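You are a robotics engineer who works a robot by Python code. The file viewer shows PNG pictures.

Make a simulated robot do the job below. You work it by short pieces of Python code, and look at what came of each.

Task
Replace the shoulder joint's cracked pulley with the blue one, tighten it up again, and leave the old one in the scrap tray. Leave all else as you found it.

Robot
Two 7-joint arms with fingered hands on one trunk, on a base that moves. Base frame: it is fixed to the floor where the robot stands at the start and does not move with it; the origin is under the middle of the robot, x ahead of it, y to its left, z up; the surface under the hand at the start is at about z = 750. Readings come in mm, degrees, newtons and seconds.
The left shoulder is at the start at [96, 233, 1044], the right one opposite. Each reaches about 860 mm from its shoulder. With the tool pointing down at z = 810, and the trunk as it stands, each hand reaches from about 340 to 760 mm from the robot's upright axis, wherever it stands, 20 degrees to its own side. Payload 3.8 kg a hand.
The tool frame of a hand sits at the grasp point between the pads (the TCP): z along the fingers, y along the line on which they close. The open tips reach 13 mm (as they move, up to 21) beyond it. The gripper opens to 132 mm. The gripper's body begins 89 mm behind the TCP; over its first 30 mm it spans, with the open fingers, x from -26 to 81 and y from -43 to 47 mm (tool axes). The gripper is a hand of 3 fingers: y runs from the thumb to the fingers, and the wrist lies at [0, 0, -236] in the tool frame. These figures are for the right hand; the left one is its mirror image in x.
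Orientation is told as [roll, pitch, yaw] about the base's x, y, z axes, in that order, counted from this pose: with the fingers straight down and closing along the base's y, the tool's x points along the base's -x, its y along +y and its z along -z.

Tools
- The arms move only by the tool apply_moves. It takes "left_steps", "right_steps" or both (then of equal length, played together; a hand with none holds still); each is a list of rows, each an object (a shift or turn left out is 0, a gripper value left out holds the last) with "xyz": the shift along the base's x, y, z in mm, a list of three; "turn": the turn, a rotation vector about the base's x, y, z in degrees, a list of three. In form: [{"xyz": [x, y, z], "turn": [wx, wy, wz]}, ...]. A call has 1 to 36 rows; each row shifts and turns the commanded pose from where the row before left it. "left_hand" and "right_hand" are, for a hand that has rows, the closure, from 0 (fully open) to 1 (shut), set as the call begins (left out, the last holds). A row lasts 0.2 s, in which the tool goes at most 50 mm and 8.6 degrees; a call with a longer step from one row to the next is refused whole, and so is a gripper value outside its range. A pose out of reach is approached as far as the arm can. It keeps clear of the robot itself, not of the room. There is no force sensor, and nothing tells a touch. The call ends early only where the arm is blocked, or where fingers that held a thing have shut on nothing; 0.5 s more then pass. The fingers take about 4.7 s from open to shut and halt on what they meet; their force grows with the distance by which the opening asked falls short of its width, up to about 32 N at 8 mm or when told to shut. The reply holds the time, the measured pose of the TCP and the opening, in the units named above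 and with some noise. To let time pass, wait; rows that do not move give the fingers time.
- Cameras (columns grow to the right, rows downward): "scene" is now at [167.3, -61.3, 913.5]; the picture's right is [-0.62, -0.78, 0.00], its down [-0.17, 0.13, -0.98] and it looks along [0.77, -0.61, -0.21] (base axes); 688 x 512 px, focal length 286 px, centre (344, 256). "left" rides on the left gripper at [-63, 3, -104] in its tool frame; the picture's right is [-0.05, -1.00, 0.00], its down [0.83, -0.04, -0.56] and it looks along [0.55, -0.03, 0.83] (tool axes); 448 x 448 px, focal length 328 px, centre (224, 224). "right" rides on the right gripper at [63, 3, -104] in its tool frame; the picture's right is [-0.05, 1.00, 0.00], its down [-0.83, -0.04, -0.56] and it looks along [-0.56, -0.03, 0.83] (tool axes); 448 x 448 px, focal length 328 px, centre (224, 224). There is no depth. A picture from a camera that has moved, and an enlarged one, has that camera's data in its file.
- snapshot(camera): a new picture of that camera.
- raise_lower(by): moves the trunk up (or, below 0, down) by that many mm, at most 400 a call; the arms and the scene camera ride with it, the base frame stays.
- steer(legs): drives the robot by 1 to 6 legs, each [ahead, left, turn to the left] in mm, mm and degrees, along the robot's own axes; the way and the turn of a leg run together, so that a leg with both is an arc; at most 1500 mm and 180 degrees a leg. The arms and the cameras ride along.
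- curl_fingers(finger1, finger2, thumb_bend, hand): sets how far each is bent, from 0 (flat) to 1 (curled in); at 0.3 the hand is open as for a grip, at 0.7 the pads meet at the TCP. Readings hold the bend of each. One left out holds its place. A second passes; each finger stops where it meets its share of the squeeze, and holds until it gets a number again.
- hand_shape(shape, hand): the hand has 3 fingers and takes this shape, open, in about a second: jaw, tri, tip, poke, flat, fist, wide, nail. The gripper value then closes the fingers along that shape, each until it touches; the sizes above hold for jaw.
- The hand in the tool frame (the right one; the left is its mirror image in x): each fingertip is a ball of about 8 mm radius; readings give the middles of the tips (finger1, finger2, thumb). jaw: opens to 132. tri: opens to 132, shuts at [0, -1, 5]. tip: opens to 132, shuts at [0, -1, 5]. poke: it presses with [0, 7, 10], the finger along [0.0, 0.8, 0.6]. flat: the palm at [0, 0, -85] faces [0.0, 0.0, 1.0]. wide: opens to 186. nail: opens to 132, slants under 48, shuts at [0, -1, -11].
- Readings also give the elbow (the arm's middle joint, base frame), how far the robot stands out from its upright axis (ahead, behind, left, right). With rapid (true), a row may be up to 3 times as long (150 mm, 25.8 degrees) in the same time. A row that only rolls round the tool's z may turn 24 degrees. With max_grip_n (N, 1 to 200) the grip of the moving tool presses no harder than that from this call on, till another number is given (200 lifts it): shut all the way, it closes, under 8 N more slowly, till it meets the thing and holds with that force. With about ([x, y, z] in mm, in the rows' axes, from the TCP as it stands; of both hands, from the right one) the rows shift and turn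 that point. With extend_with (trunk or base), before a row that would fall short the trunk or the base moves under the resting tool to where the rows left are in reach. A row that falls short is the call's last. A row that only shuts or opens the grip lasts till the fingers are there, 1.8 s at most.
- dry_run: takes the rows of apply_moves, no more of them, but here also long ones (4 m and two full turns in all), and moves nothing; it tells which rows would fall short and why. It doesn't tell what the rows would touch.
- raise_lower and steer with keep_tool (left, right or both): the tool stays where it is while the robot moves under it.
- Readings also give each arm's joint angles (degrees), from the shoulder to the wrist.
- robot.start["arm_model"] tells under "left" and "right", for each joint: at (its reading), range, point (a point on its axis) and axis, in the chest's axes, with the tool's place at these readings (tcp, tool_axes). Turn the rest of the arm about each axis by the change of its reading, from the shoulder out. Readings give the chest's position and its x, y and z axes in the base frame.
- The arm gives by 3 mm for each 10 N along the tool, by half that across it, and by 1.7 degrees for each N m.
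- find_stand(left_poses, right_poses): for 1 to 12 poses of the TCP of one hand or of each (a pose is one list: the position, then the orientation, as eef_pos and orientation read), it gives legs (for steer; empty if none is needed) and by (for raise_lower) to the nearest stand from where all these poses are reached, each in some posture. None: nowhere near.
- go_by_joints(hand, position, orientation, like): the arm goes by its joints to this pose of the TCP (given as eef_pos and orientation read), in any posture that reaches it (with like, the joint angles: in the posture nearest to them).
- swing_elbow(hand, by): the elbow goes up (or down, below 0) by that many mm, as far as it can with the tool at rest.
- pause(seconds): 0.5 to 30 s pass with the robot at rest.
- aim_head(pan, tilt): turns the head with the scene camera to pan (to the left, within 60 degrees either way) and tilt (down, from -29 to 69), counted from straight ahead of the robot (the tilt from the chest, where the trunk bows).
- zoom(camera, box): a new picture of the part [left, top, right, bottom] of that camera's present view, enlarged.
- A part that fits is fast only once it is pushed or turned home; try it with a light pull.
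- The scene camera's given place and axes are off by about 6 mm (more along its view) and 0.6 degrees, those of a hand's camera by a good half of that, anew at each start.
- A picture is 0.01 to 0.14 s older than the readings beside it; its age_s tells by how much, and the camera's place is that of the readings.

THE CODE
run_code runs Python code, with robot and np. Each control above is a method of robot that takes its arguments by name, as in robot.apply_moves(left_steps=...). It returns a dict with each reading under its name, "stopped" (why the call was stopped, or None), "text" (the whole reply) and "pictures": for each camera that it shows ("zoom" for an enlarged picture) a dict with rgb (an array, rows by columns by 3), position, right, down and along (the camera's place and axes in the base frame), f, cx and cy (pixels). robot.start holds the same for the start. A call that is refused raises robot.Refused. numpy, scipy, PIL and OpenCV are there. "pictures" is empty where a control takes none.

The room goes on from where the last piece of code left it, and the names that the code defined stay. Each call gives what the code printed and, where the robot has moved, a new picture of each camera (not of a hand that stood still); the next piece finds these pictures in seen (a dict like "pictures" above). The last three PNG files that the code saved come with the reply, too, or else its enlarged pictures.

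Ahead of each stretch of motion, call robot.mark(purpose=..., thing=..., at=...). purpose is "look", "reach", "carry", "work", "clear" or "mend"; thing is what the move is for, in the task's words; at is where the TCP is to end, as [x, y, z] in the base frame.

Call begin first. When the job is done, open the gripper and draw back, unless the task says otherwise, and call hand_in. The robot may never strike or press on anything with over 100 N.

Request:
begin()

```text
The code runs in /workdir/runs/start0.
t: 0.0
left_eef_pos: [440.4, -1.7, 961.3]
left_orientation: [0.0, 0.0, 0.0]
left_width: 131.9
left_shape: jaw
left_bend: [0.3, 0.3, 0.3]
left_fingertips: [[-12.4, 74.3, 5.7], [12.0, 74.3, 5.4], [-0.2, -75.0, 4.1]]
left_joint angles: [126.0, 41.6, -60.1, 100.1, -76.2, 105.8, -0.2]
left_elbow: [409.7, 282.3, 1108.4]
right_eef_pos: [287.0, -417.5, 1002.6]
right_orientation: [-0.1, 0.0, 0.0]
right_width: 132.0
right_shape: jaw
right_bend: [0.3, 0.3, 0.3]
right_fingertips: [[11.6, 74.0, 4.7], [-11.3, 74.2, 5.8], [-0.4, -75.1, 3.5]]
right_joint angles: [-32.5, 93.7, 98.2, 121.9, -61.1, 115.2, 127.8]
right_elbow: [65.4, -559.3, 1098.7]
trunk travel left (down, up): [-336.0, 146.0]
robot x, y, heading: [1.7, -1.1, -0.0]
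stands out: [527.0, 280.0, 343.0, 631.0]
chest position: [48.6, 0.2, 1034.9]
chest axes: [[0.8645, 0.0, -0.5026], [0.0, 1.0, 0.0], [0.5026, 0.0, 0.8645]]
head pan, tilt: [-38.3, 12.3]
at 0 s; pictures: scene, right, left
```

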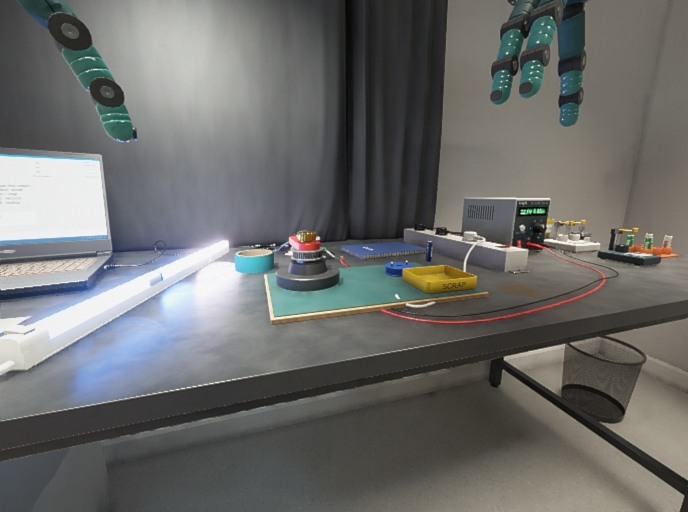

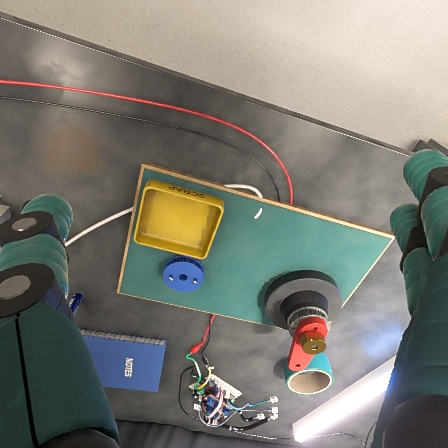

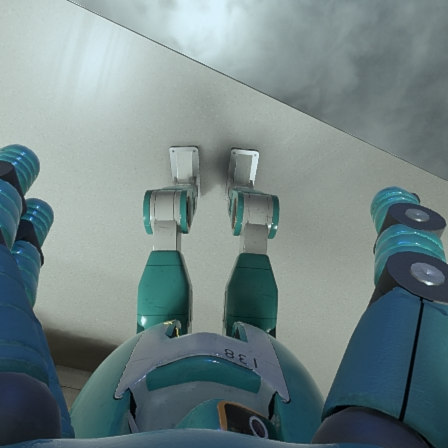

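```python
from PIL import Image
import json
def save(p,name):
    Image.fromarray(np.asarray(p['rgb']).astype(np.uint8)).save(name)
def info(p):
    return {k:(np.round(v,4).tolist() if not isinstance(v,(str,type(None))) else v) for k,v in p.items() if k!='rgb'}
print(robot.start.keys())
for k,p in robot.start['pictures'].items(): print(k,info(p))
print(robot.start['arm_model'])
z1=robot.zoom(camera='scene',box=[260,210,370,300])['pictures']['zoom']
z2=robot.zoom(camera='right',box=[250,260,370,380])['pictures']['zoom']
z3=robot.zoom(camera='right',box=[145,235,225,315])['pictures']['zoom']
for z in (z1,z2,z3): print(info(z), z['rgb'].shape)
save(z1,'a.png');save(z2,'b.png');save(z3,'c.png')
```

```text
dict_keys(['stopped', 'text', 't', 'left_eef_pos', 'left_orientation', 'left_width', 'left_shape', 'left_bend', 'left_fingertips', 'left_joint angles', 'left_elbow', 'right_eef_pos', 'right_orientation', 'right_width', 'right_shape', 'right_bend', 'right_fingertips', 'right_joint angles', 'right_elbow', 'trunk travel left (down, up)', 'robot x, y, heading', 'stands out', 'chest position', 'chest axes', 'head pan, tilt', 'pictures', 'arm_model'])
scene {'position': [167.3, -61.3, 913.5], 'right': [-0.62, -0.7846, 0.0], 'down': [-0.1669, 0.1319, -0.9771], 'along': [0.7667, -0.6058, -0.2127], 'f': 285.7, 'cx': 344.0, 'cy': 256.0, 'age_s': 0.043}
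right {'position': [222.7, -416.2, 1106.1], 'right': [0.0496, 0.9988, -0.0007], 'down': [0.8312, -0.0409, 0.5545], 'along': [0.5538, -0.028, -0.8321], 'f': 328.1, 'cx': 224.0, 'cy': 224.0, 'age_s': 0.051}
left {'position': [502.4, 2.3, 1064.3], 'right': [0.0524, -0.9986, 0.0003], 'down': [-0.8307, -0.0433, 0.555], 'along': [-0.5542, -0.0293, -0.8318], 'f': 328.1, 'cx': 224.0, 'cy': 224.0, 'age_s': 0.033}
{'left': {'at': [126.04, 41.62, -60.06, 100.08, -76.21, 105.76, -0.2], 'range': [[-66.0, 170.0], [-23.0, 147.0], [-147.0, 147.0], [2.0, 144.0], [-164.0, 164.0], [-115.0, 115.0], [-172.0, 172.0]], 'point': [[20.0, 173.9, 0.0], [36.5, 233.3, 31.0], [107.7, 256.2, 92.3], [273.7, 282.0, 245.8], [282.5, 192.4, 288.7], [255.7, -2.3, 336.7], [283.3, -2.4, 289.2]], 'axis': [[0.0, -0.9553, -0.2955], [-0.5883, -0.239, 0.7725], [-0.7362, -0.2368, -0.634], [0.6767, -0.2629, -0.6877], [0.1327, 0.9623, -0.2374], [0.8646, 0.0047, 0.5024], [-0.5024, 0.0003, 0.8646]], 'slides': [False, False, False, False, False, False, False], 'tcp': [374.4, -2.4, 132.4], 'tool_axes': [[-0.8646, -0.0012, -0.5024], [-0.0009, 1.0, -0.0009], [0.5024, -0.0003, -0.8646]]}, 'right': {'at': [-32.52, 93.69, 98.18, 121.87, -61.06, 115.16, 127.84], 'range': [[-66.0, 170.0], [-23.0, 147.0], [-147.0, 147.0], [2.0, 144.0], [-164.0, 164.0], [-115.0, 115.0], [-172.0, 172.0]], 'point': [[20.0, -173.9, 0.0], [9.0, -242.0, 3.1], [-3.1, -337.4, 12.7], [-19.7, -559.0, 62.2], [21.8, -530.1, 148.1], [103.6, -417.5, 295.1], [131.2, -417.6, 247.5]], 'axis': [[0.0, -0.9553, 0.2955], [-0.8432, 0.1589, 0.5136], [-0.1255, -0.9871, 0.0993], [-0.909, 0.1545, 0.3871], [0.4038, 0.5566, 0.7261], [-0.5302, 0.7892, -0.31], [0.5031, -0.0015, -0.8642]], 'slides': [False, False, False, False, False, False, False], 'tcp': [222.5, -417.9, 90.8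], 'tool_axes': [[-0.8642, -0.0009, -0.5031], [0.0, 1.0, -0.0017], [0.5031, -0.0015, -0.8642]]}}
{'position': [167.3, -61.3, 913.5], 'right': [-0.62, -0.7846, 0.0], 'down': [-0.1669, 0.1319, -0.9771], 'along': [0.7667, -0.6058, -0.2127], 'f': 1625.2, 'cx': 509.0, 'cy': 261.7, 'age_s': 0.043} (512, 688, 3)
{'position': [222.7, -416.2, 1106.1], 'right': [0.0496, 0.9988, -0.0007], 'down': [0.8312, -0.0409, 0.5545], 'along': [0.5538, -0.028, -0.8321], 'f': 1225.0, 'cx': -97.1, 'cy': -134.4, 'age_s': 0.051} (448, 448, 3)
{'position': [222.7, -416.2, 1106.1], 'right': [0.0496, 0.9988, -0.0007], 'down': [0.8312, -0.0409, 0.5545], 'along': [0.5538, -0.028, -0.8321], 'f': 1837.4, 'cx': 442.4, 'cy': -61.6, 'age_s': 0.051} (448, 448, 3)
at 0 s; pictures: a.png, b.png, c.png
```

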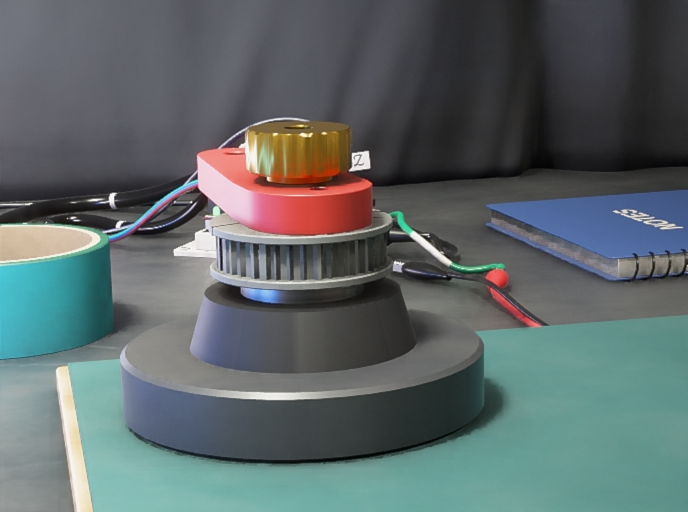

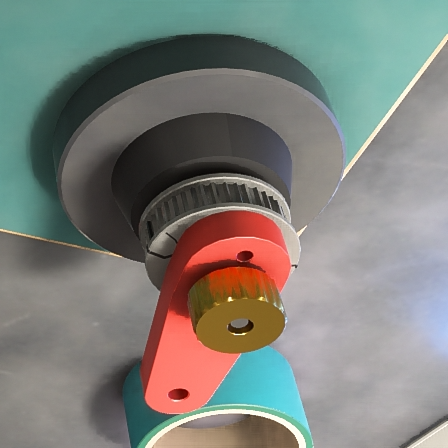

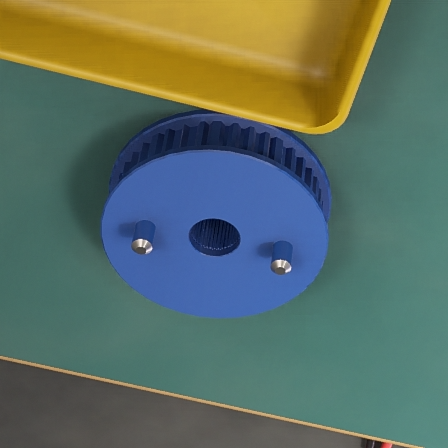

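```python
z4=robot.zoom(camera='scene',box=[278,222,336,266])['pictures']['zoom']
z5=robot.zoom(camera='right',box=[275,298,350,373])['pictures']['zoom']
z6=robot.zoom(camera='scene',box=[370,240,485,325])['pictures']['zoom']
for z in (z4,z5,z6): print(info(z), z['rgb'].shape)
def big(p,name,s=2):
    im=Image.fromarray(np.asarray(p['rgb']).astype(np.uint8)); im.resize((im.width*s,im.height*s),Image.LANCZOS).save(name)
big(z4,'a.png');big(z5,'b.png');big(z6,'c.png')
```

```text
{'position': [167.3, -61.3, 913.5], 'right': [-0.62, -0.7846, 0.0], 'down': [-0.1669, 0.1319, -0.9771], 'along': [0.7667, -0.6058, -0.2127], 'f': 3324.3, 'cx': 774.5, 'cy': 395.6, 'age_s': 0.043} (512, 688, 3)
{'position': [222.7, -416.2, 1106.1], 'right': [0.0496, 0.9988, -0.0007], 'down': [0.8312, -0.0409, 0.5545], 'along': [0.5538, -0.028, -0.8321], 'f': 1959.9, 'cx': -304.6, 'cy': -442.0, 'age_s': 0.051} (448, 448, 3)
{'position': [167.3, -61.3, 913.5], 'right': [-0.62, -0.7846, 0.0], 'down': [-0.1669, 0.1319, -0.9771], 'along': [0.7667, -0.6058, -0.2127], 'f': 1709.1, 'cx': -155.5, 'cy': 97.5, 'age_s': 0.043} (512, 688, 3)
at 0 s; pictures: a.png, b.png, c.png
```

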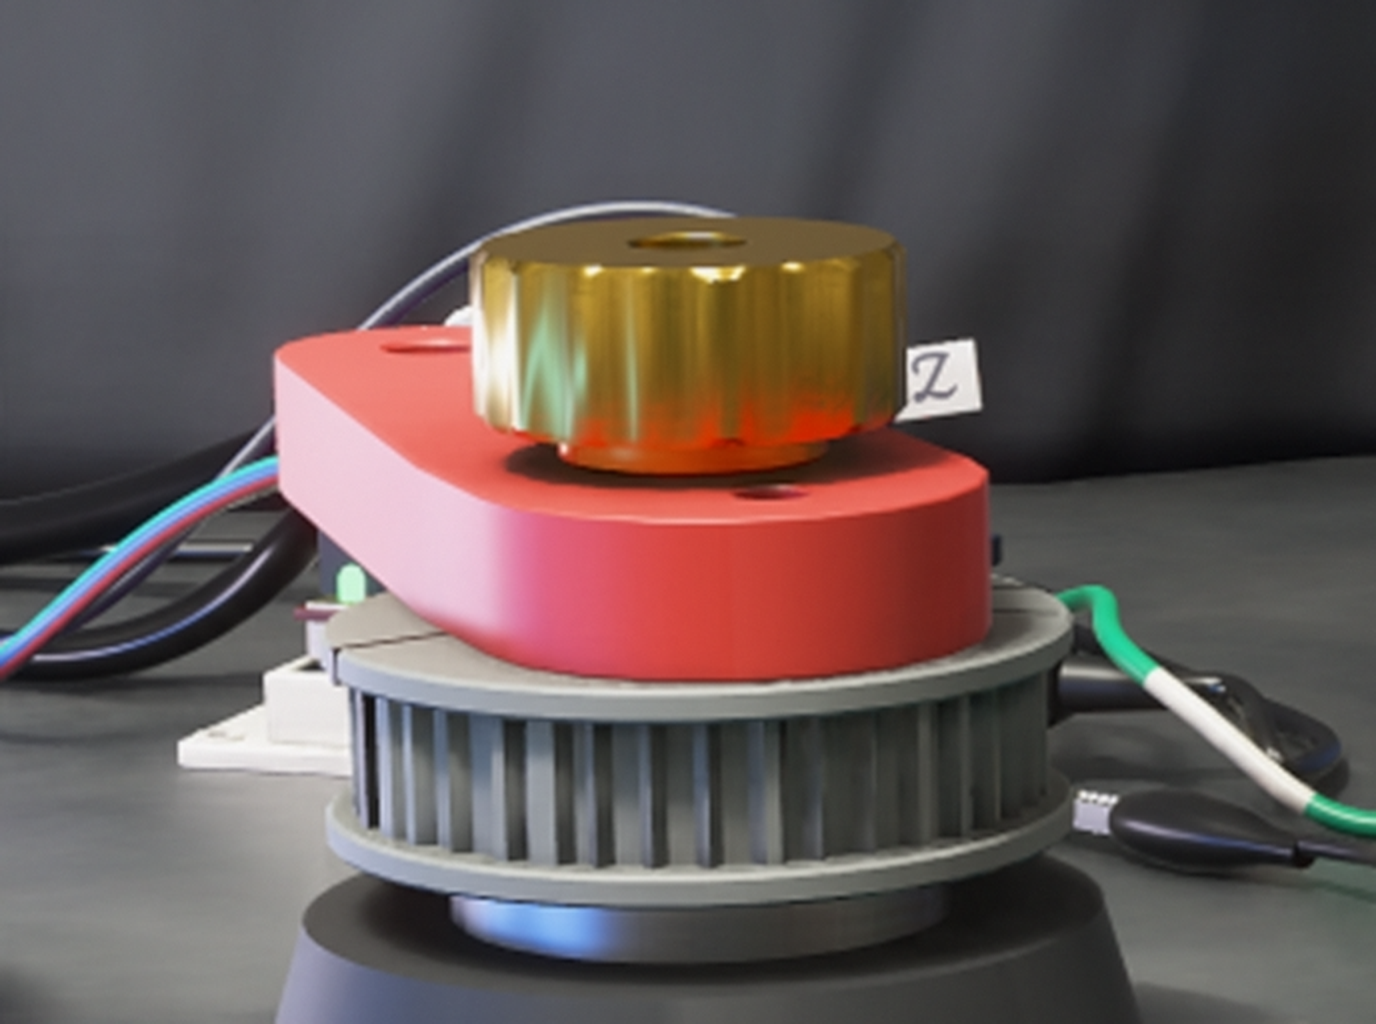

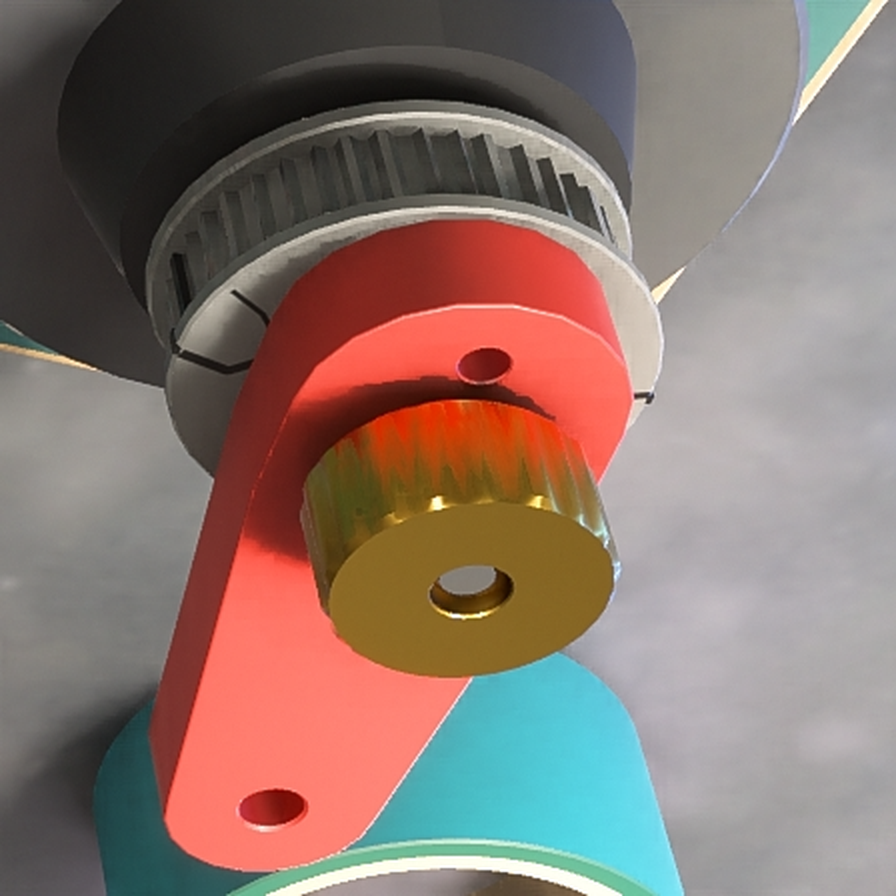

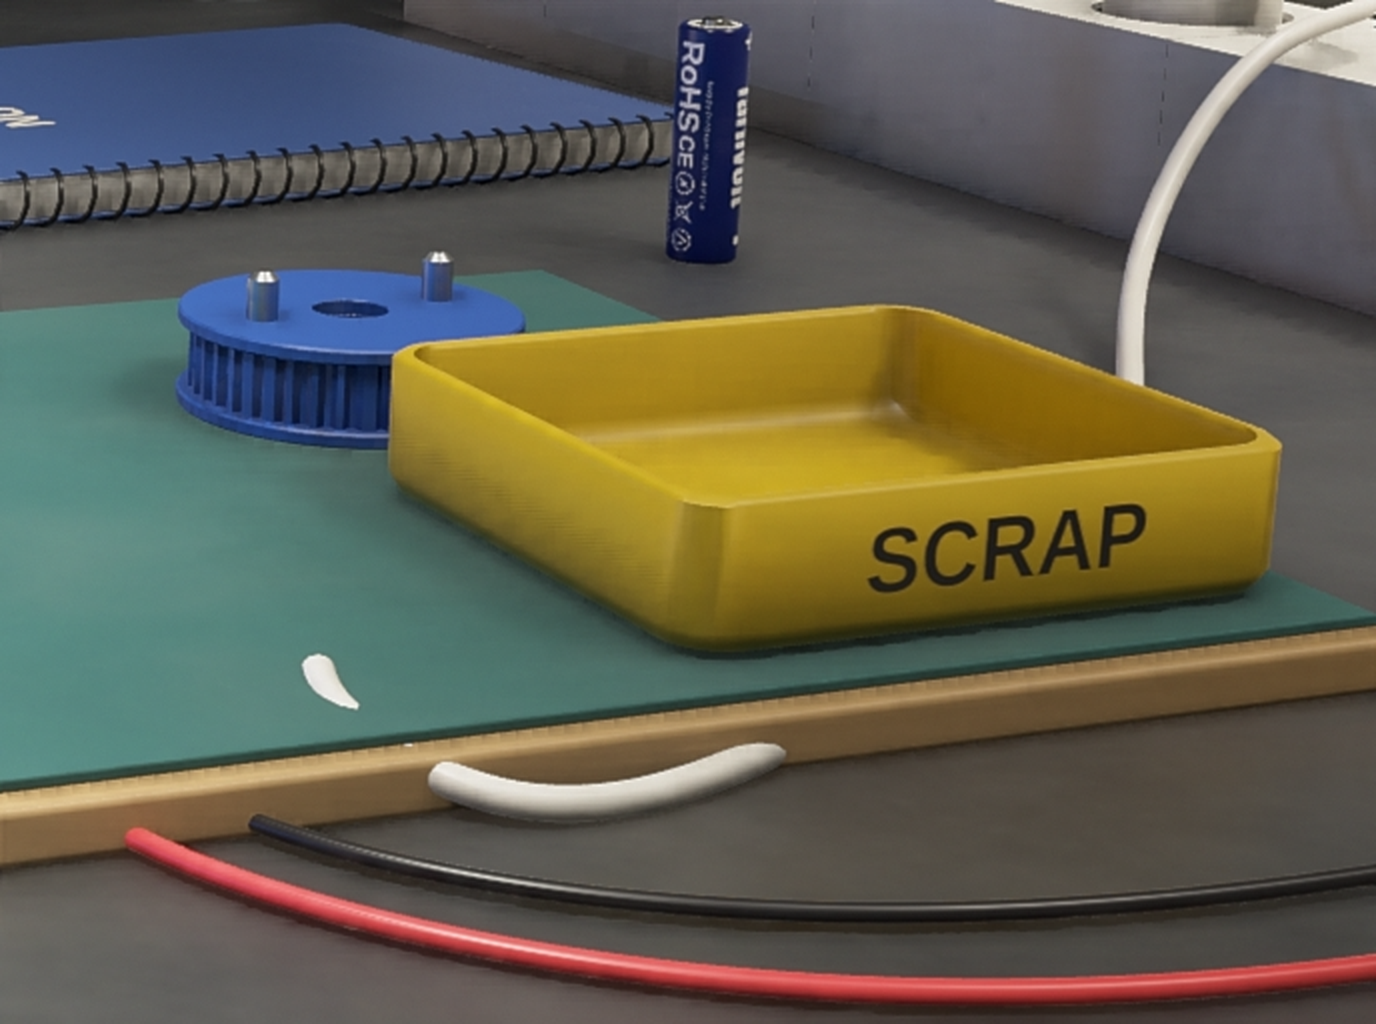

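```python
def ray(p,u,v):
    d=np.array(p['along'])+np.array(p['right'])*(u-p['cx'])/p['f']+np.array(p['down'])*(v-p['cy'])/p['f']
    return np.array(p['position'],float), d/np.linalg.norm(d)
def tri(*rs):
    A=np.zeros((3,3));b=np.zeros(3)
    for o,d in rs:
        M=np.eye(3)-np.outer(d,d);A+=M;b+=M@o
    X=np.linalg.solve(A,b)
    return np.round(X,1),[round(float(np.linalg.norm(np.cross(X-o,d))),2) for o,d in rs]
def onz(p,u,v,z):
    o,d=ray(p,u,v);return np.round(o+d*(z-o[2])/d[2],1)
def proj(p,X):
    X=np.asarray(X,float)-np.array(p['position']); w=X@np.array(p['along'])
    return np.stack([p['cx']+p['f']*(X@np.array(p['right']))/w,p['cy']+p['f']*(X@np.array(p['down']))/w],-1)
print('nut top',tri(ray(z4,688/2,240/2),ray(z5,471/2,591/2)))
print('link far hole',tri(ray(z4,430/2,346/2),ray(z5,272/2,809/2)))
print('link near hole',tri(ray(z4,771/2,491/2),ray(z5,484/2,366/2)))
print('blue center',tri(ray(z6,350/2,308/2),ray(z3,214.5,237)))
print('blue pin1',tri(ray(z6,264/2,272/2),ray(z3,281,268)))
print('blue pin2',tri(ray(z6,438/2,253/2),ray(z3,142,248)))
S0=robot.start['pictures']['scene'];R0=robot.start['pictures']['right']
print('board corner',tri(ray(S0,271,318),ray(R0,394,236)))
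print('board corner',tri(ray(S0,488,292),ray(R0,142,165)))
print('board corner',tri(ray(z6,541/2,270/2),ray(R0,118,292)))
```

```text
nut top (array([ 592.9, -317.8,  846.4]), [2.42, 2.42])
link far hole (array([ 657.4, -331.1,  829.7]), [2.38, 2.38])
link near hole (array([ 576.6, -314.4,  830.1]), [2.32, 2.32])
blue center (array([ 528.7, -486.8,  774.7]), [0.84, 0.84])
blue pin1 (array([ 532.7, -470.2,  782.4]), [1.07, 1.07])
blue pin2 (array([ 524. , -502.8,  782.6]), [0.78, 0.78])
board corner (array([ 490.9, -201.4,  754.9]), [4.2, 4.2])
board corner (array([ 368.5, -517.3,  758.1]), [0.58, 0.58])
board corner (array([ 569.3, -590.5,  757.8]), [1.27, 1.27])
at 0 s; pictures: none, as the robot has not moved
```

```python
r=robot.dry_run(right_steps=[{"xyz":[306,100,-100],"turn":[0,0,-30]},{"xyz":[0,0,-52]}]+[{"turn":[0,0,24]}]*14)
print(r['text'])
r=robot.dry_run(right_steps=[{"xyz":[306,100,-100],"turn":[0,0,-30]},{"xyz":[0,0,-52]}]+[{"turn":[0,0,-10]}]*8)
print(r['text']); print(r.keys())
z7=robot.zoom(camera='scene',box=[470,20,610,135])['pictures']['zoom']
z8=robot.zoom(camera='right',box=[100,140,410,450-2])['pictures']['zoom']
z9=robot.zoom(camera='scene',box=[60,60,180,150])['pictures']['zoom']
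big(z7,'a.png');big(z8,'b.png');save(z9,'c.png')
```

```text
right hand would fall short: row 16 (row 16: joint 1, 2, 7 at its end (1 is at the shoulder); short by 1.0 mm and 16.0 degrees; another posture of the arm reaches the last pose; with extend_with the robot looks for a place from which the rows are in reach)
right fingertips at the last pose, as now bent (base frame): [[646.0, -265.0, 845.0], [660.0, -284.0, 845.0], [533.0, -362.0, 846.0]]
right hand would fall short: row 6, 7, 8, 9, 10 (row 6: joint 2, 7 at its end (1 is at the shoulder); short by 2.0 mm and 12.0 degrees; another posture of the arm reaches the last pose; with extend_with the robot looks for a place from which the rows are in reach)
right fingertips at the last pose, as now bent (base frame): [[667.0, -332.0, 845.0], [659.0, -354.0, 845.0], [523.0, -292.0, 846.0]]
dict_keys(['stopped', 'text', 'right hand would fall short', 'right fingertips at the last pose, as now bent (base frame)', 'pictures'])
at 0 s; pictures: scene, a.png, b.png, c.png
```

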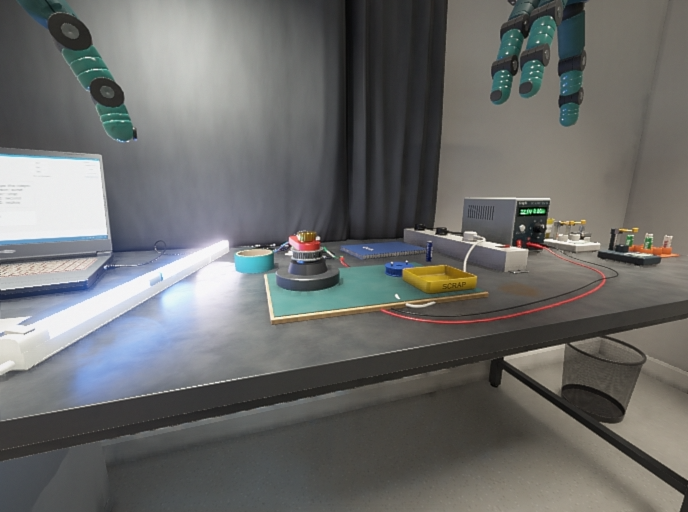

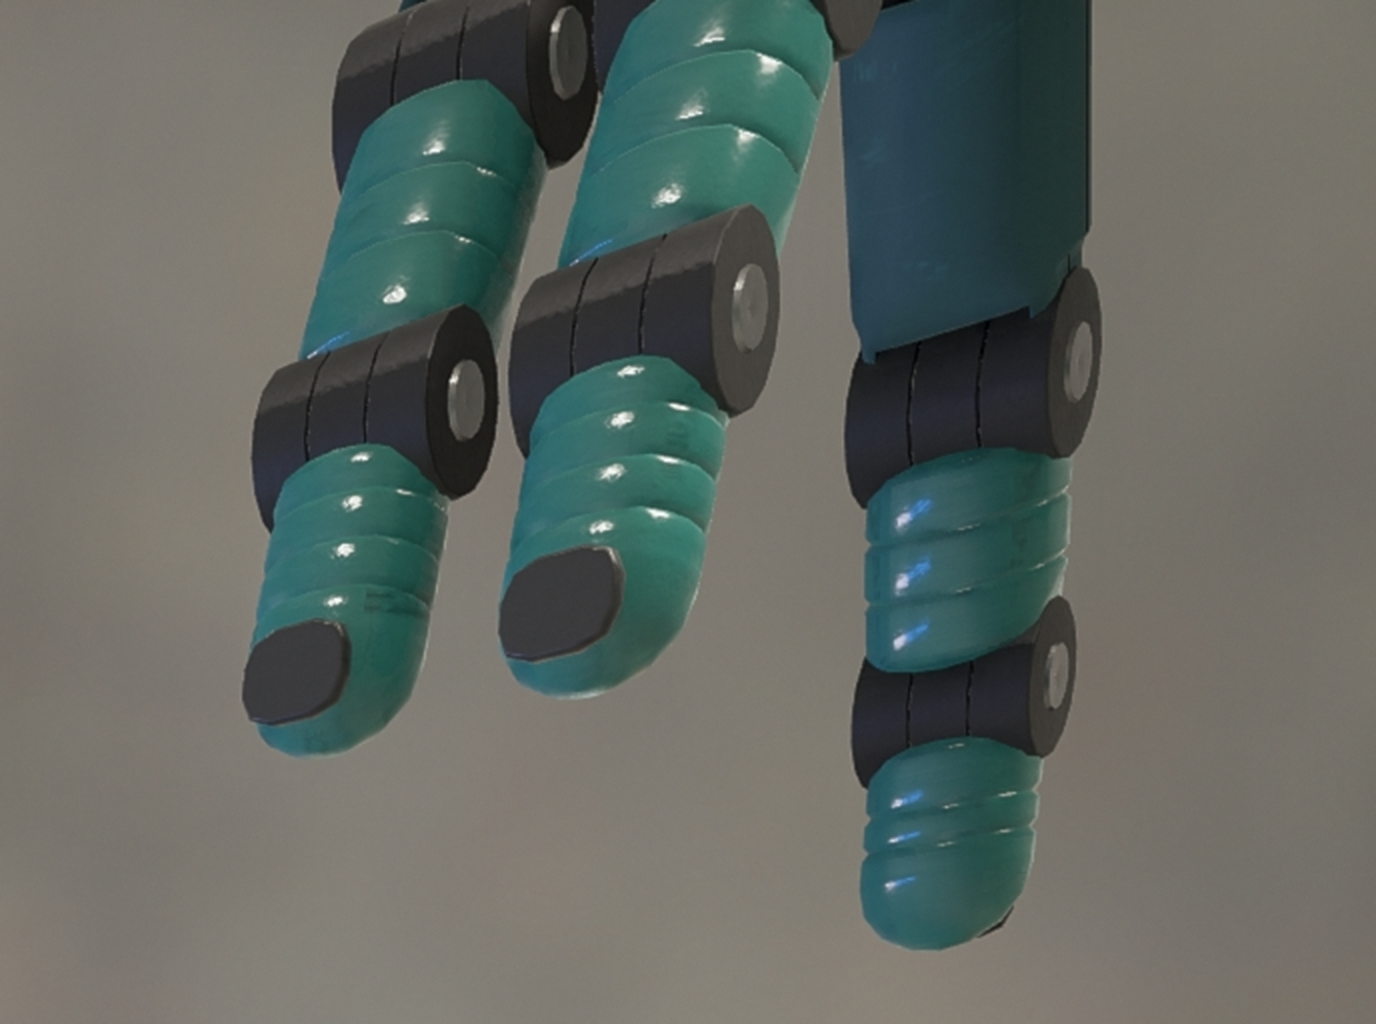

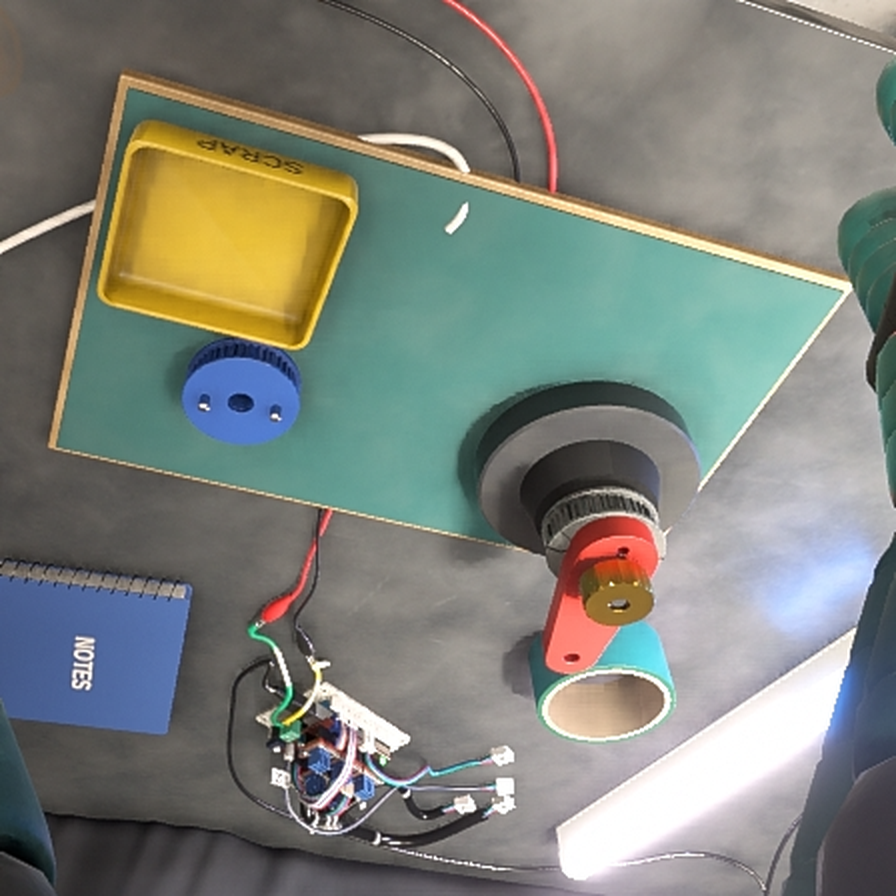

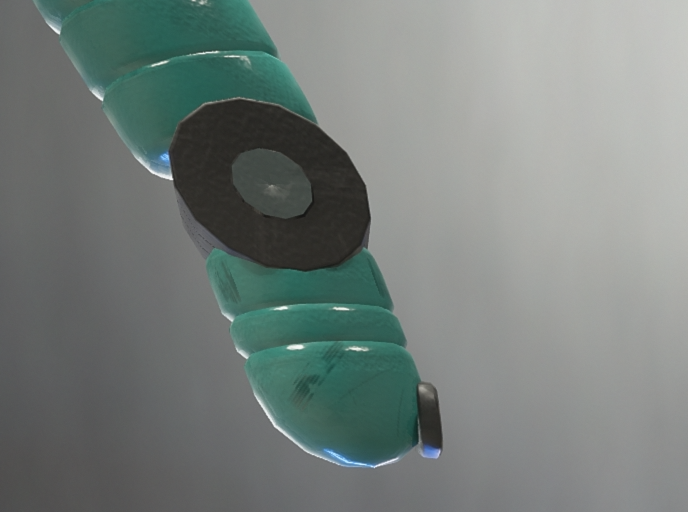

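```python
from scipy.spatial.transform import Rotation as Rot
import cv2
def mosaic(cam,n=3):
    W,H=(448,448) if cam!='scene' else (688,512)
    out=[]
    for j in range(n):
        for i in range(n):
            out.append(robot.zoom(camera=cam,box=[W*i/n,H*j/n,W*(i+1)/n,H*(j+1)/n])['pictures']['zoom'])
    return out
M={}
M['start']=mosaic('right',4)
MS0=mosaic('scene',4)
cmd={'p':np.array([286.0,-418.5,1002.3]),'yaw':0.0}
LOG=[]
def show(r):
    LOG.append(r)
    print('t',r['t'],'stopped',r['stopped'])
    for k in ('right_eef_pos','right_orientation','right_width','right_fingertips','right_bend','right_joint angles','chest position'):
        print(' ',k,r.get(k))
    print('  cmd',np.round(cmd['p'],2),round(cmd['yaw'],2))
def rows_to(pts,vmax=40,wmax=8,ease=True):
    """pts: list of (x,y,z,yaw) way points; returns eased rows along the polyline"""
    P=[np.r_[cmd['p'],cmd['yaw']]]+[np.array(p,float) for p in pts]
    seg=[max(np.linalg.norm((b-a)[:3])/vmax,abs((b-a)[3])/wmax,1e-6) for a,b in zip(P,P[1:])]
    T=np.r_[0,np.cumsum(seg)]
    n=int(np.ceil(T[-1]-1e-9))
    w=np.ones(n)
    if ease and n>=2: w=np.r_[0.5,np.ones(n-1),0.5]
    s=np.r_[0,np.cumsum(w)]/w.sum()*T[-1]
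    Q=np.stack([np.interp(s,T,[p[i] for p in P]) for i in range(4)],1)
    D=np.diff(Q,axis=0)
    return [{"xyz":[float(x) for x in d[:3]],"turn":[0,0,float(d[3])]} for d in D],P[-1]
def go(pts,hand=None,vmax=40,wmax=8,ease=True,wait=0,**kw):
    rows,end=rows_to(pts,vmax,wmax,ease)
    rows+= [{"xyz":[0,0,0]}]*wait
    if hand is not None: kw['right_hand']=hand
    r=robot.apply_moves(right_steps=rows,**kw)
    cmd['p']=end[:3].copy();cmd['yaw']=float(end[3])
    show(r);return r
robot.mark(purpose='reach',thing='thumb nut of the shoulder joint',at=[593,-318,885])
r=go([(560,-329,915,-36),(593,-318,885,-40)],hand=0.55)
print(r['text'])
for k,p in r['pictures'].items(): print(k,info(p))
```

```text
t 2.5 stopped None
  right_eef_pos [594.8, -315.5, 887.0]
  right_orientation [0.0, 0.1, -40.0]
  right_width 58.8
  right_fingertips [[12.4, 37.4, 5.3], [-11.6, 36.5, 5.3], [0.0, -39.3, 3.2]]
  right_bend [0.52, 0.52, 0.52]
  right_joint angles [-52.5, 146.8, 86.8, 67.1, -72.8, 88.8, 155.6]
  chest position [48.5, 0.1, 1035.0]
  cmd [ 593. -318.  885.] -40.0
t: 2.5
left_eef_pos: [440.3, -1.9, 961.5]
left_orientation: [0.0, 0.0, 0.0]
left_width: 131.9
left_shape: jaw
left_bend: [0.3, 0.3, 0.3]
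left_fingertips: [[-12.4, 74.3, 5.7], [12.0, 74.3, 5.4], [-0.2, -75.0, 4.1]]
left_joint angles: [126.1, 41.6, -60.1, 100.1, -76.2, 105.8, -0.2]
left_elbow: [409.7, 282.3, 1108.4]
right_eef_pos: [594.8, -315.5, 887.0]
right_orientation: [0.0, 0.1, -40.0]
right_width: 58.8
right_shape: jaw
right_bend: [0.52, 0.52, 0.52]
right_fingertips: [[12.4, 37.4, 5.3], [-11.6, 36.5, 5.3], [0.0, -39.3, 3.2]]
right_joint angles: [-52.5, 146.8, 86.8, 67.1, -72.8, 88.8, 155.6]
right_elbow: [313.0, -420.4, 1121.6]
right joints allow a turn about the tool's z of: [10.0, -320.0]
trunk travel left (down, up): [-336.0, 146.0]
robot x, y, heading: [1.7, -1.1, -0.0]
stands out: [655.0, 280.0, 342.0, 493.0]
chest position: [48.5, 0.1, 1035.0]
chest axes: [[0.8646, 0.0, -0.5025], [0.0001, 1.0, 0.0001], [0.5025, -0.0001, 0.8646]]
head pan, tilt: [-38.3, 12.3]
at 2 s; pictures: scene, right, 043_zoom.png, 044_zoom.png, 045_zoom.png
```

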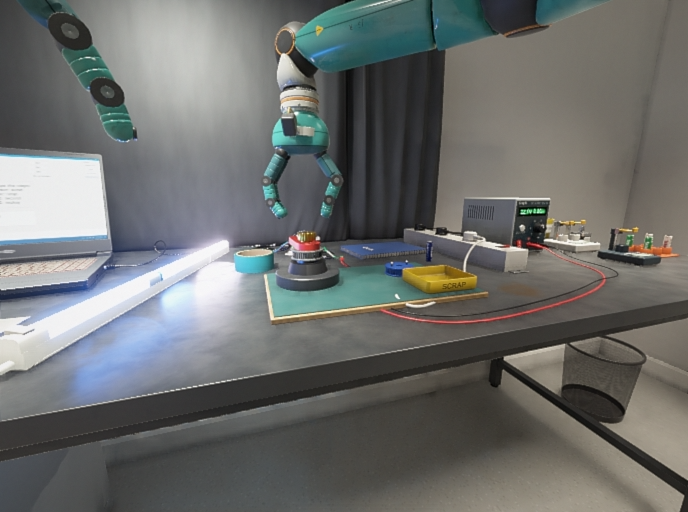

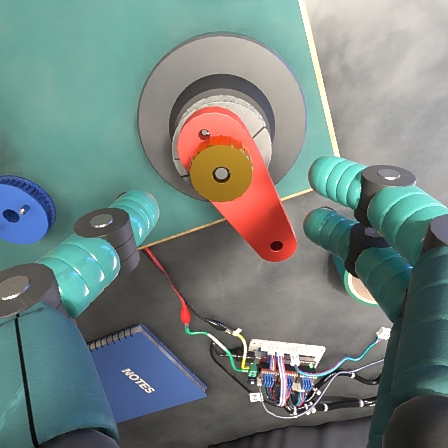

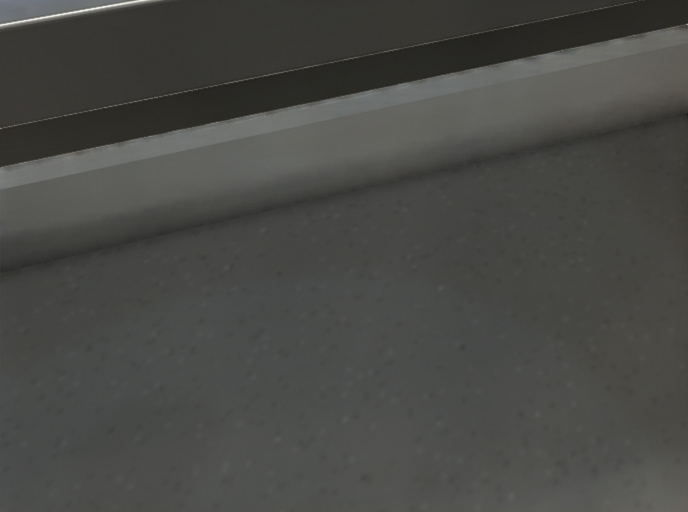

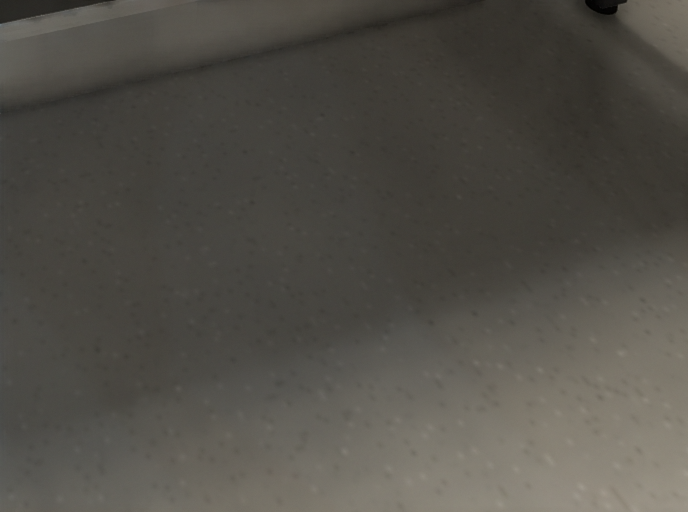

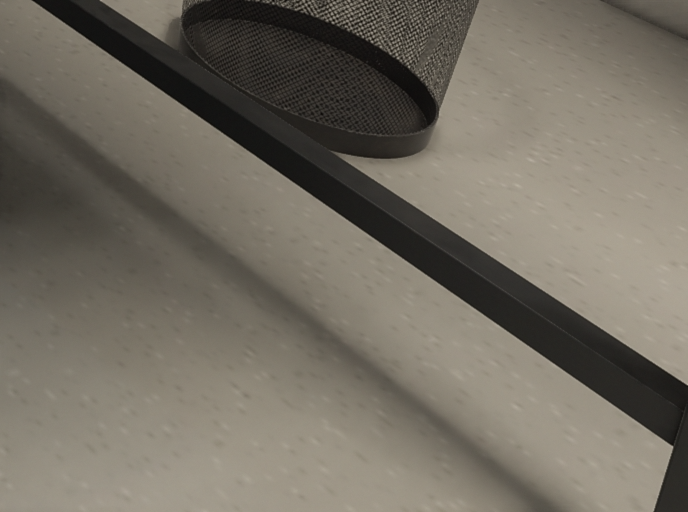

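```python
for k,p in seen.items(): print(k,info(p))
s=robot.snapshot(camera='right'); print(s['text']); print(info(s['pictures']['right']))
M['hover']=mosaic('right',4)
def Z(cam,box): return robot.zoom(camera=cam,box=[float(b) for b in box])['pictures']['zoom']
h1=Z('right',[160,90,280,210]); h2=Z('scene',[250,165,360,265]); h3=Z('right',[200,170,310,280])
for z in (h1,h2,h3): print(info(z))
big(h1,'a.png');big(h2,'b.png');big(h3,'c.png')
```

```text
scene {'position': [167.2, -61.5, 913.5], 'right': [-0.62, -0.7846, -0.0001], 'down': [-0.1669, 0.132, -0.9771], 'along': [0.7666, -0.6058, -0.2128], 'f': 285.7, 'cx': 344.0, 'cy': 256.0, 'age_s': 0.033}
right {'position': [548.0, -273.4, 990.5], 'right': [0.6819, 0.7314, -0.0002], 'down': [0.6092, -0.5678, 0.5536], 'along': [0.4048, -0.3776, -0.8328], 'f': 328.1, 'cx': 224.0, 'cy': 224.0, 'age_s': 0.042}
left {'position': [502.3, 2.0, 1064.6], 'right': [0.0521, -0.9986, 0.0002], 'down': [-0.8309, -0.0432, 0.5547], 'along': [-0.5539, -0.029, -0.8321], 'f': 328.1, 'cx': 224.0, 'cy': 224.0, 'age_s': 0.023}
taken
{'position': [548.0, -273.4, 990.5], 'right': [0.6819, 0.7314, -0.0002], 'down': [0.6092, -0.5678, 0.5536], 'along': [0.4048, -0.3776, -0.8328], 'f': 328.1, 'cx': 224.0, 'cy': 224.0, 'age_s': 0.042}
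{'position': [548.0, -273.4, 990.5], 'right': [0.6819, 0.7314, -0.0002], 'down': [0.6092, -0.5678, 0.5536], 'along': [0.4048, -0.3776, -0.8328], 'f': 1225.0, 'cx': 238.9, 'cy': 500.3, 'age_s': 0.042}
{'position': [167.2, -61.5, 913.5], 'right': [-0.62, -0.7846, -0.0001], 'down': [-0.1669, 0.132, -0.9771], 'along': [0.7666, -0.6058, -0.2128], 'f': 1462.7, 'cx': 543.7, 'cy': 465.9, 'age_s': 0.033}
{'position': [548.0, -273.4, 990.5], 'right': [0.6819, 0.7314, -0.0002], 'down': [0.6092, -0.5678, 0.5536], 'along': [0.4048, -0.3776, -0.8328], 'f': 1336.3, 'cx': 97.7, 'cy': 219.9, 'age_s': 0.042}
at 2 s; pictures: a.png, b.png, c.png
```

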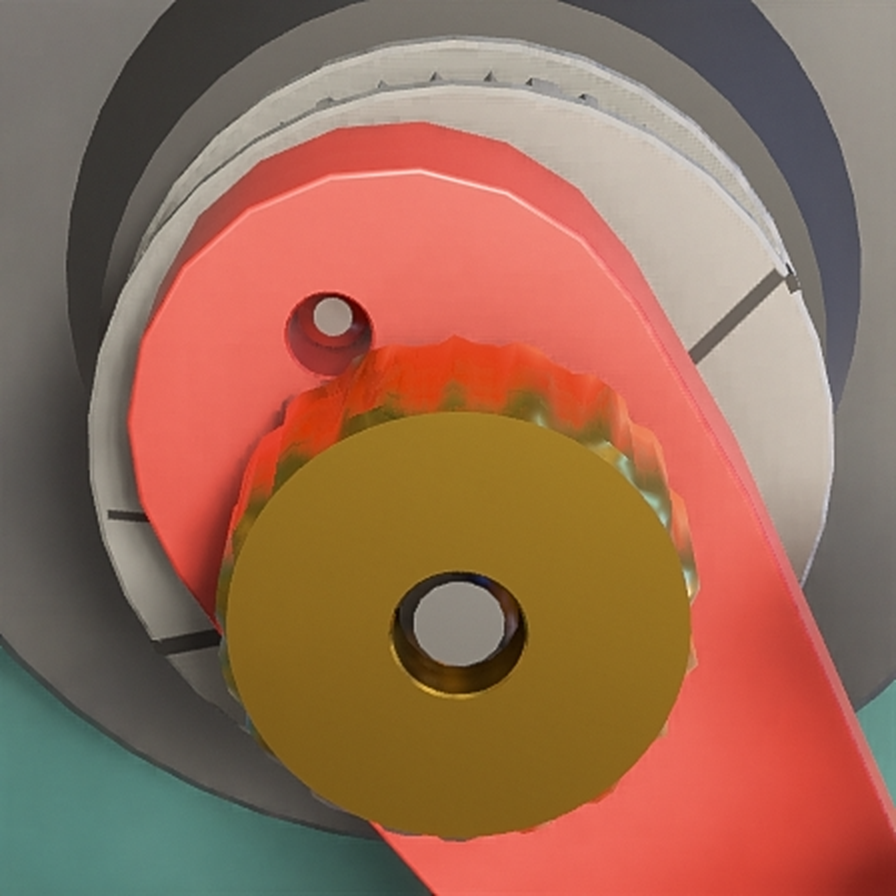

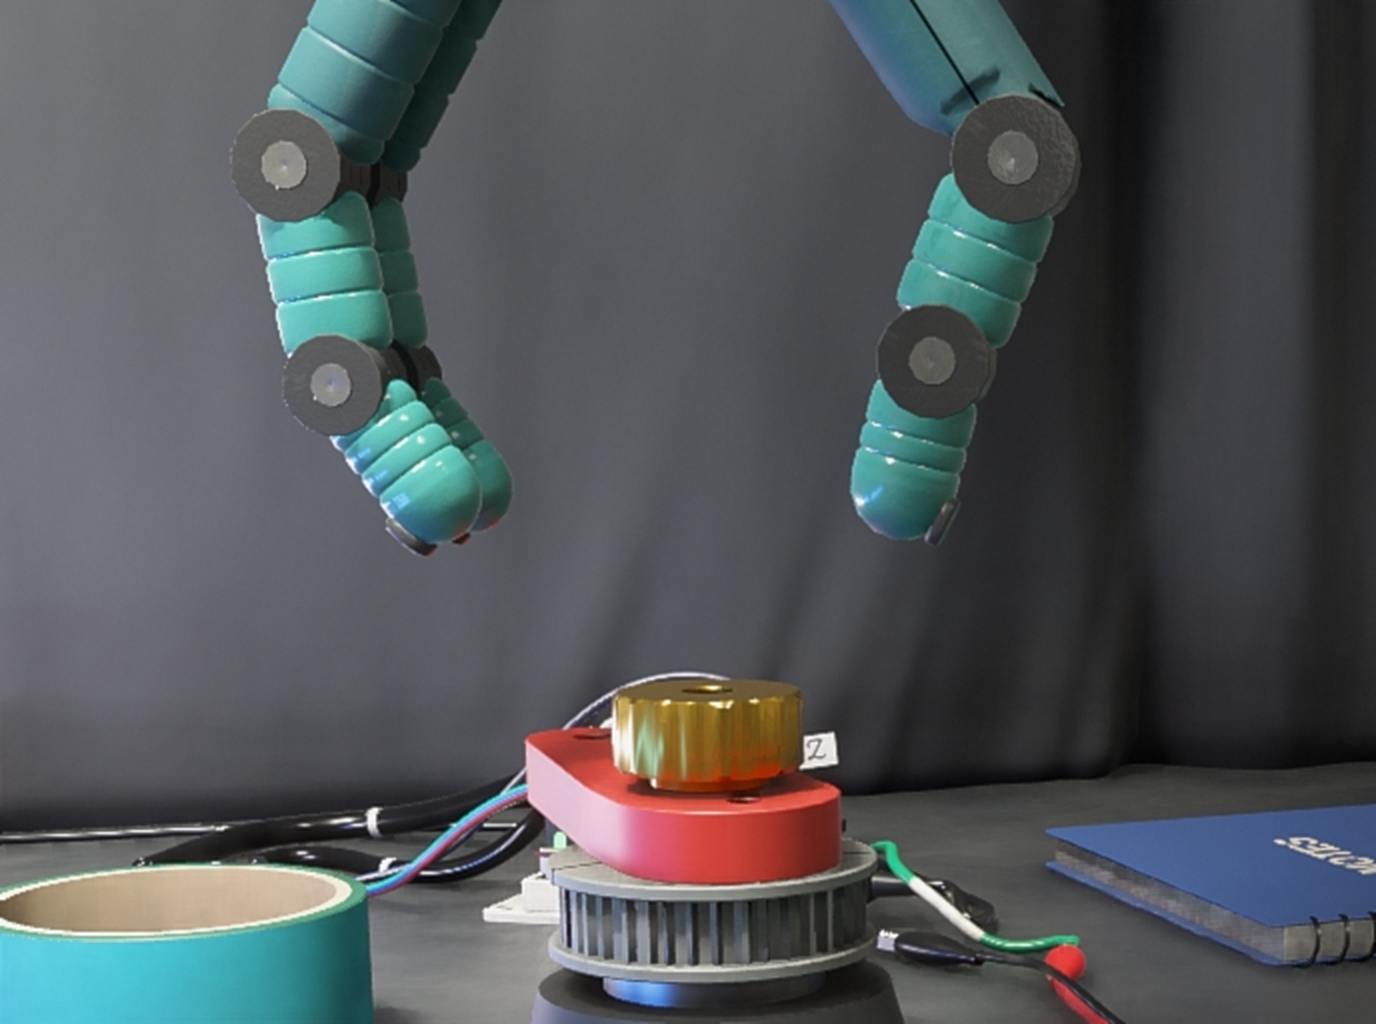

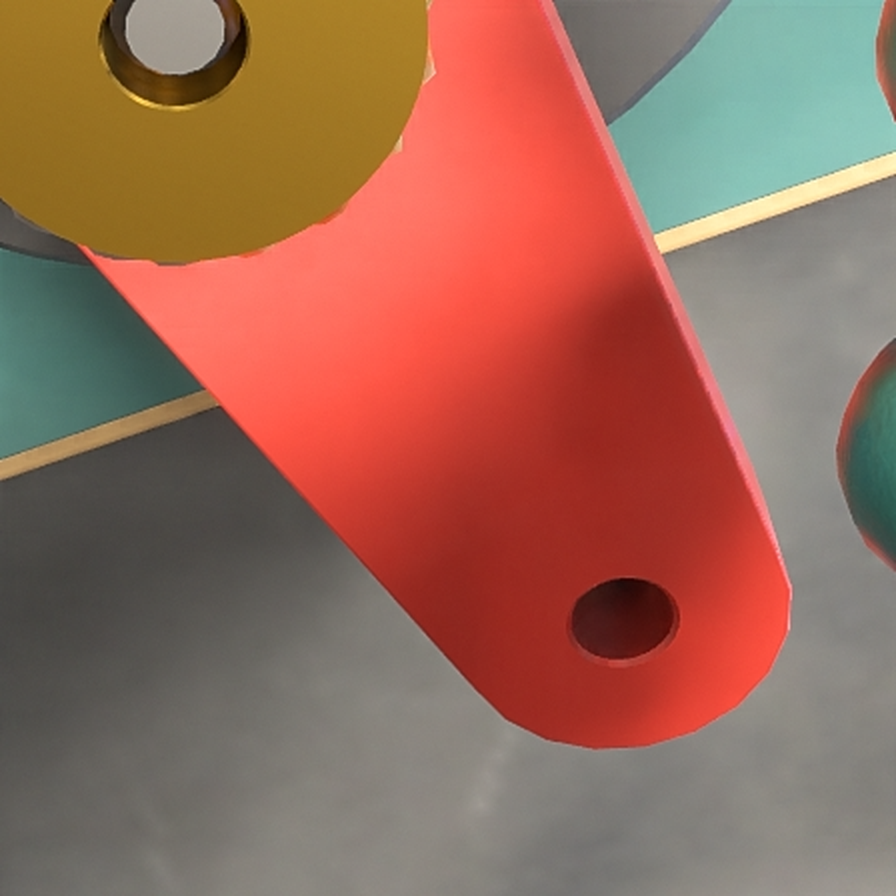

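```python
print('nut',tri(ray(h1,459/2,635/2),ray(z5,471/2,591/2)), tri(ray(h1,459/2,635/2),ray(z4,688/2,240/2)))
print('near',tri(ray(h1,329.5/2,335/2),ray(z5,484/2,366/2)))
print('far',tri(ray(h3,623/2,621/2),ray(z5,272/2,809/2)))
def Rt(yaw): return Rot.from_euler('z',yaw,degrees=True).as_matrix()@np.diag([-1.,1,-1])
def tips(r):
    R=Rot.from_euler('xyz',r['right_orientation'],degrees=True).as_matrix()@np.diag([-1.,1,-1])
    return np.array(r['right_eef_pos'])+np.array(r['right_fingertips'])@R.T
h4=Z('right',[60,170,180,290]);h5=Z('right',[295,140,425,270])
def overlay(p,name,spheres=(),pts=(),circles=(),lines=(),s=2):
    im=np.ascontiguousarray(np.array(Image.fromarray(np.asarray(p['rgb']).astype(np.uint8)).resize((p['rgb'].shape[1]*s,p['rgb'].shape[0]*s),Image.LANCZOS)))
    def pl(X,col,closed=True):
        uv=proj(p,X)*s-0.5
        cv2.polylines(im,[np.round(uv*16).astype(np.int32)],closed,col,1,cv2.LINE_AA,4)
    t=np.linspace(0,2*np.pi,90)
    for c,rad in spheres:
        d=np.array(c)-np.array(p['position']);d/=np.linalg.norm(d);a=np.cross(d,[0.3,0.1,1]);a/=np.linalg.norm(a);b=np.cross(d,a)
        pl(np.array(c)+rad*(np.outer(np.cos(t),a)+np.outer(np.sin(t),b)),(255,255,0))
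    for c,rad in circles:
        pl(np.array(c)+rad*np.stack([np.cos(t),np.sin(t),0*t],1),(0,255,0))
    for l in lines: pl(np.array(l),(255,0,255),False)
    for X in pts:
        u,v=proj(p,X)*s-0.5; cv2.drawMarker(im,(int(round(u)),int(round(v))),(255,0,255),cv2.MARKER_CROSS,14,1)
    Image.fromarray(im).save(name)
T=tips(LOG[-1])
overlay(h4,'a.png',[(t,8) for t in T]);overlay(h5,'b.png',[(t,8) for t in T]);overlay(h2,'c.png',[(t,8) for t in T])
```

```text
nut (array([ 596.4, -319.6,  842.9]), [2.1, 2.1]) (array([ 596.5, -319.1,  847.9]), [0.86, 0.86])
near (array([ 579.9, -316.2,  826.3]), [2.04, 2.04])
far (array([ 660. , -333. ,  827.4]), [2.02, 2.02])
at 2 s; pictures: a.png, b.png, c.png
```

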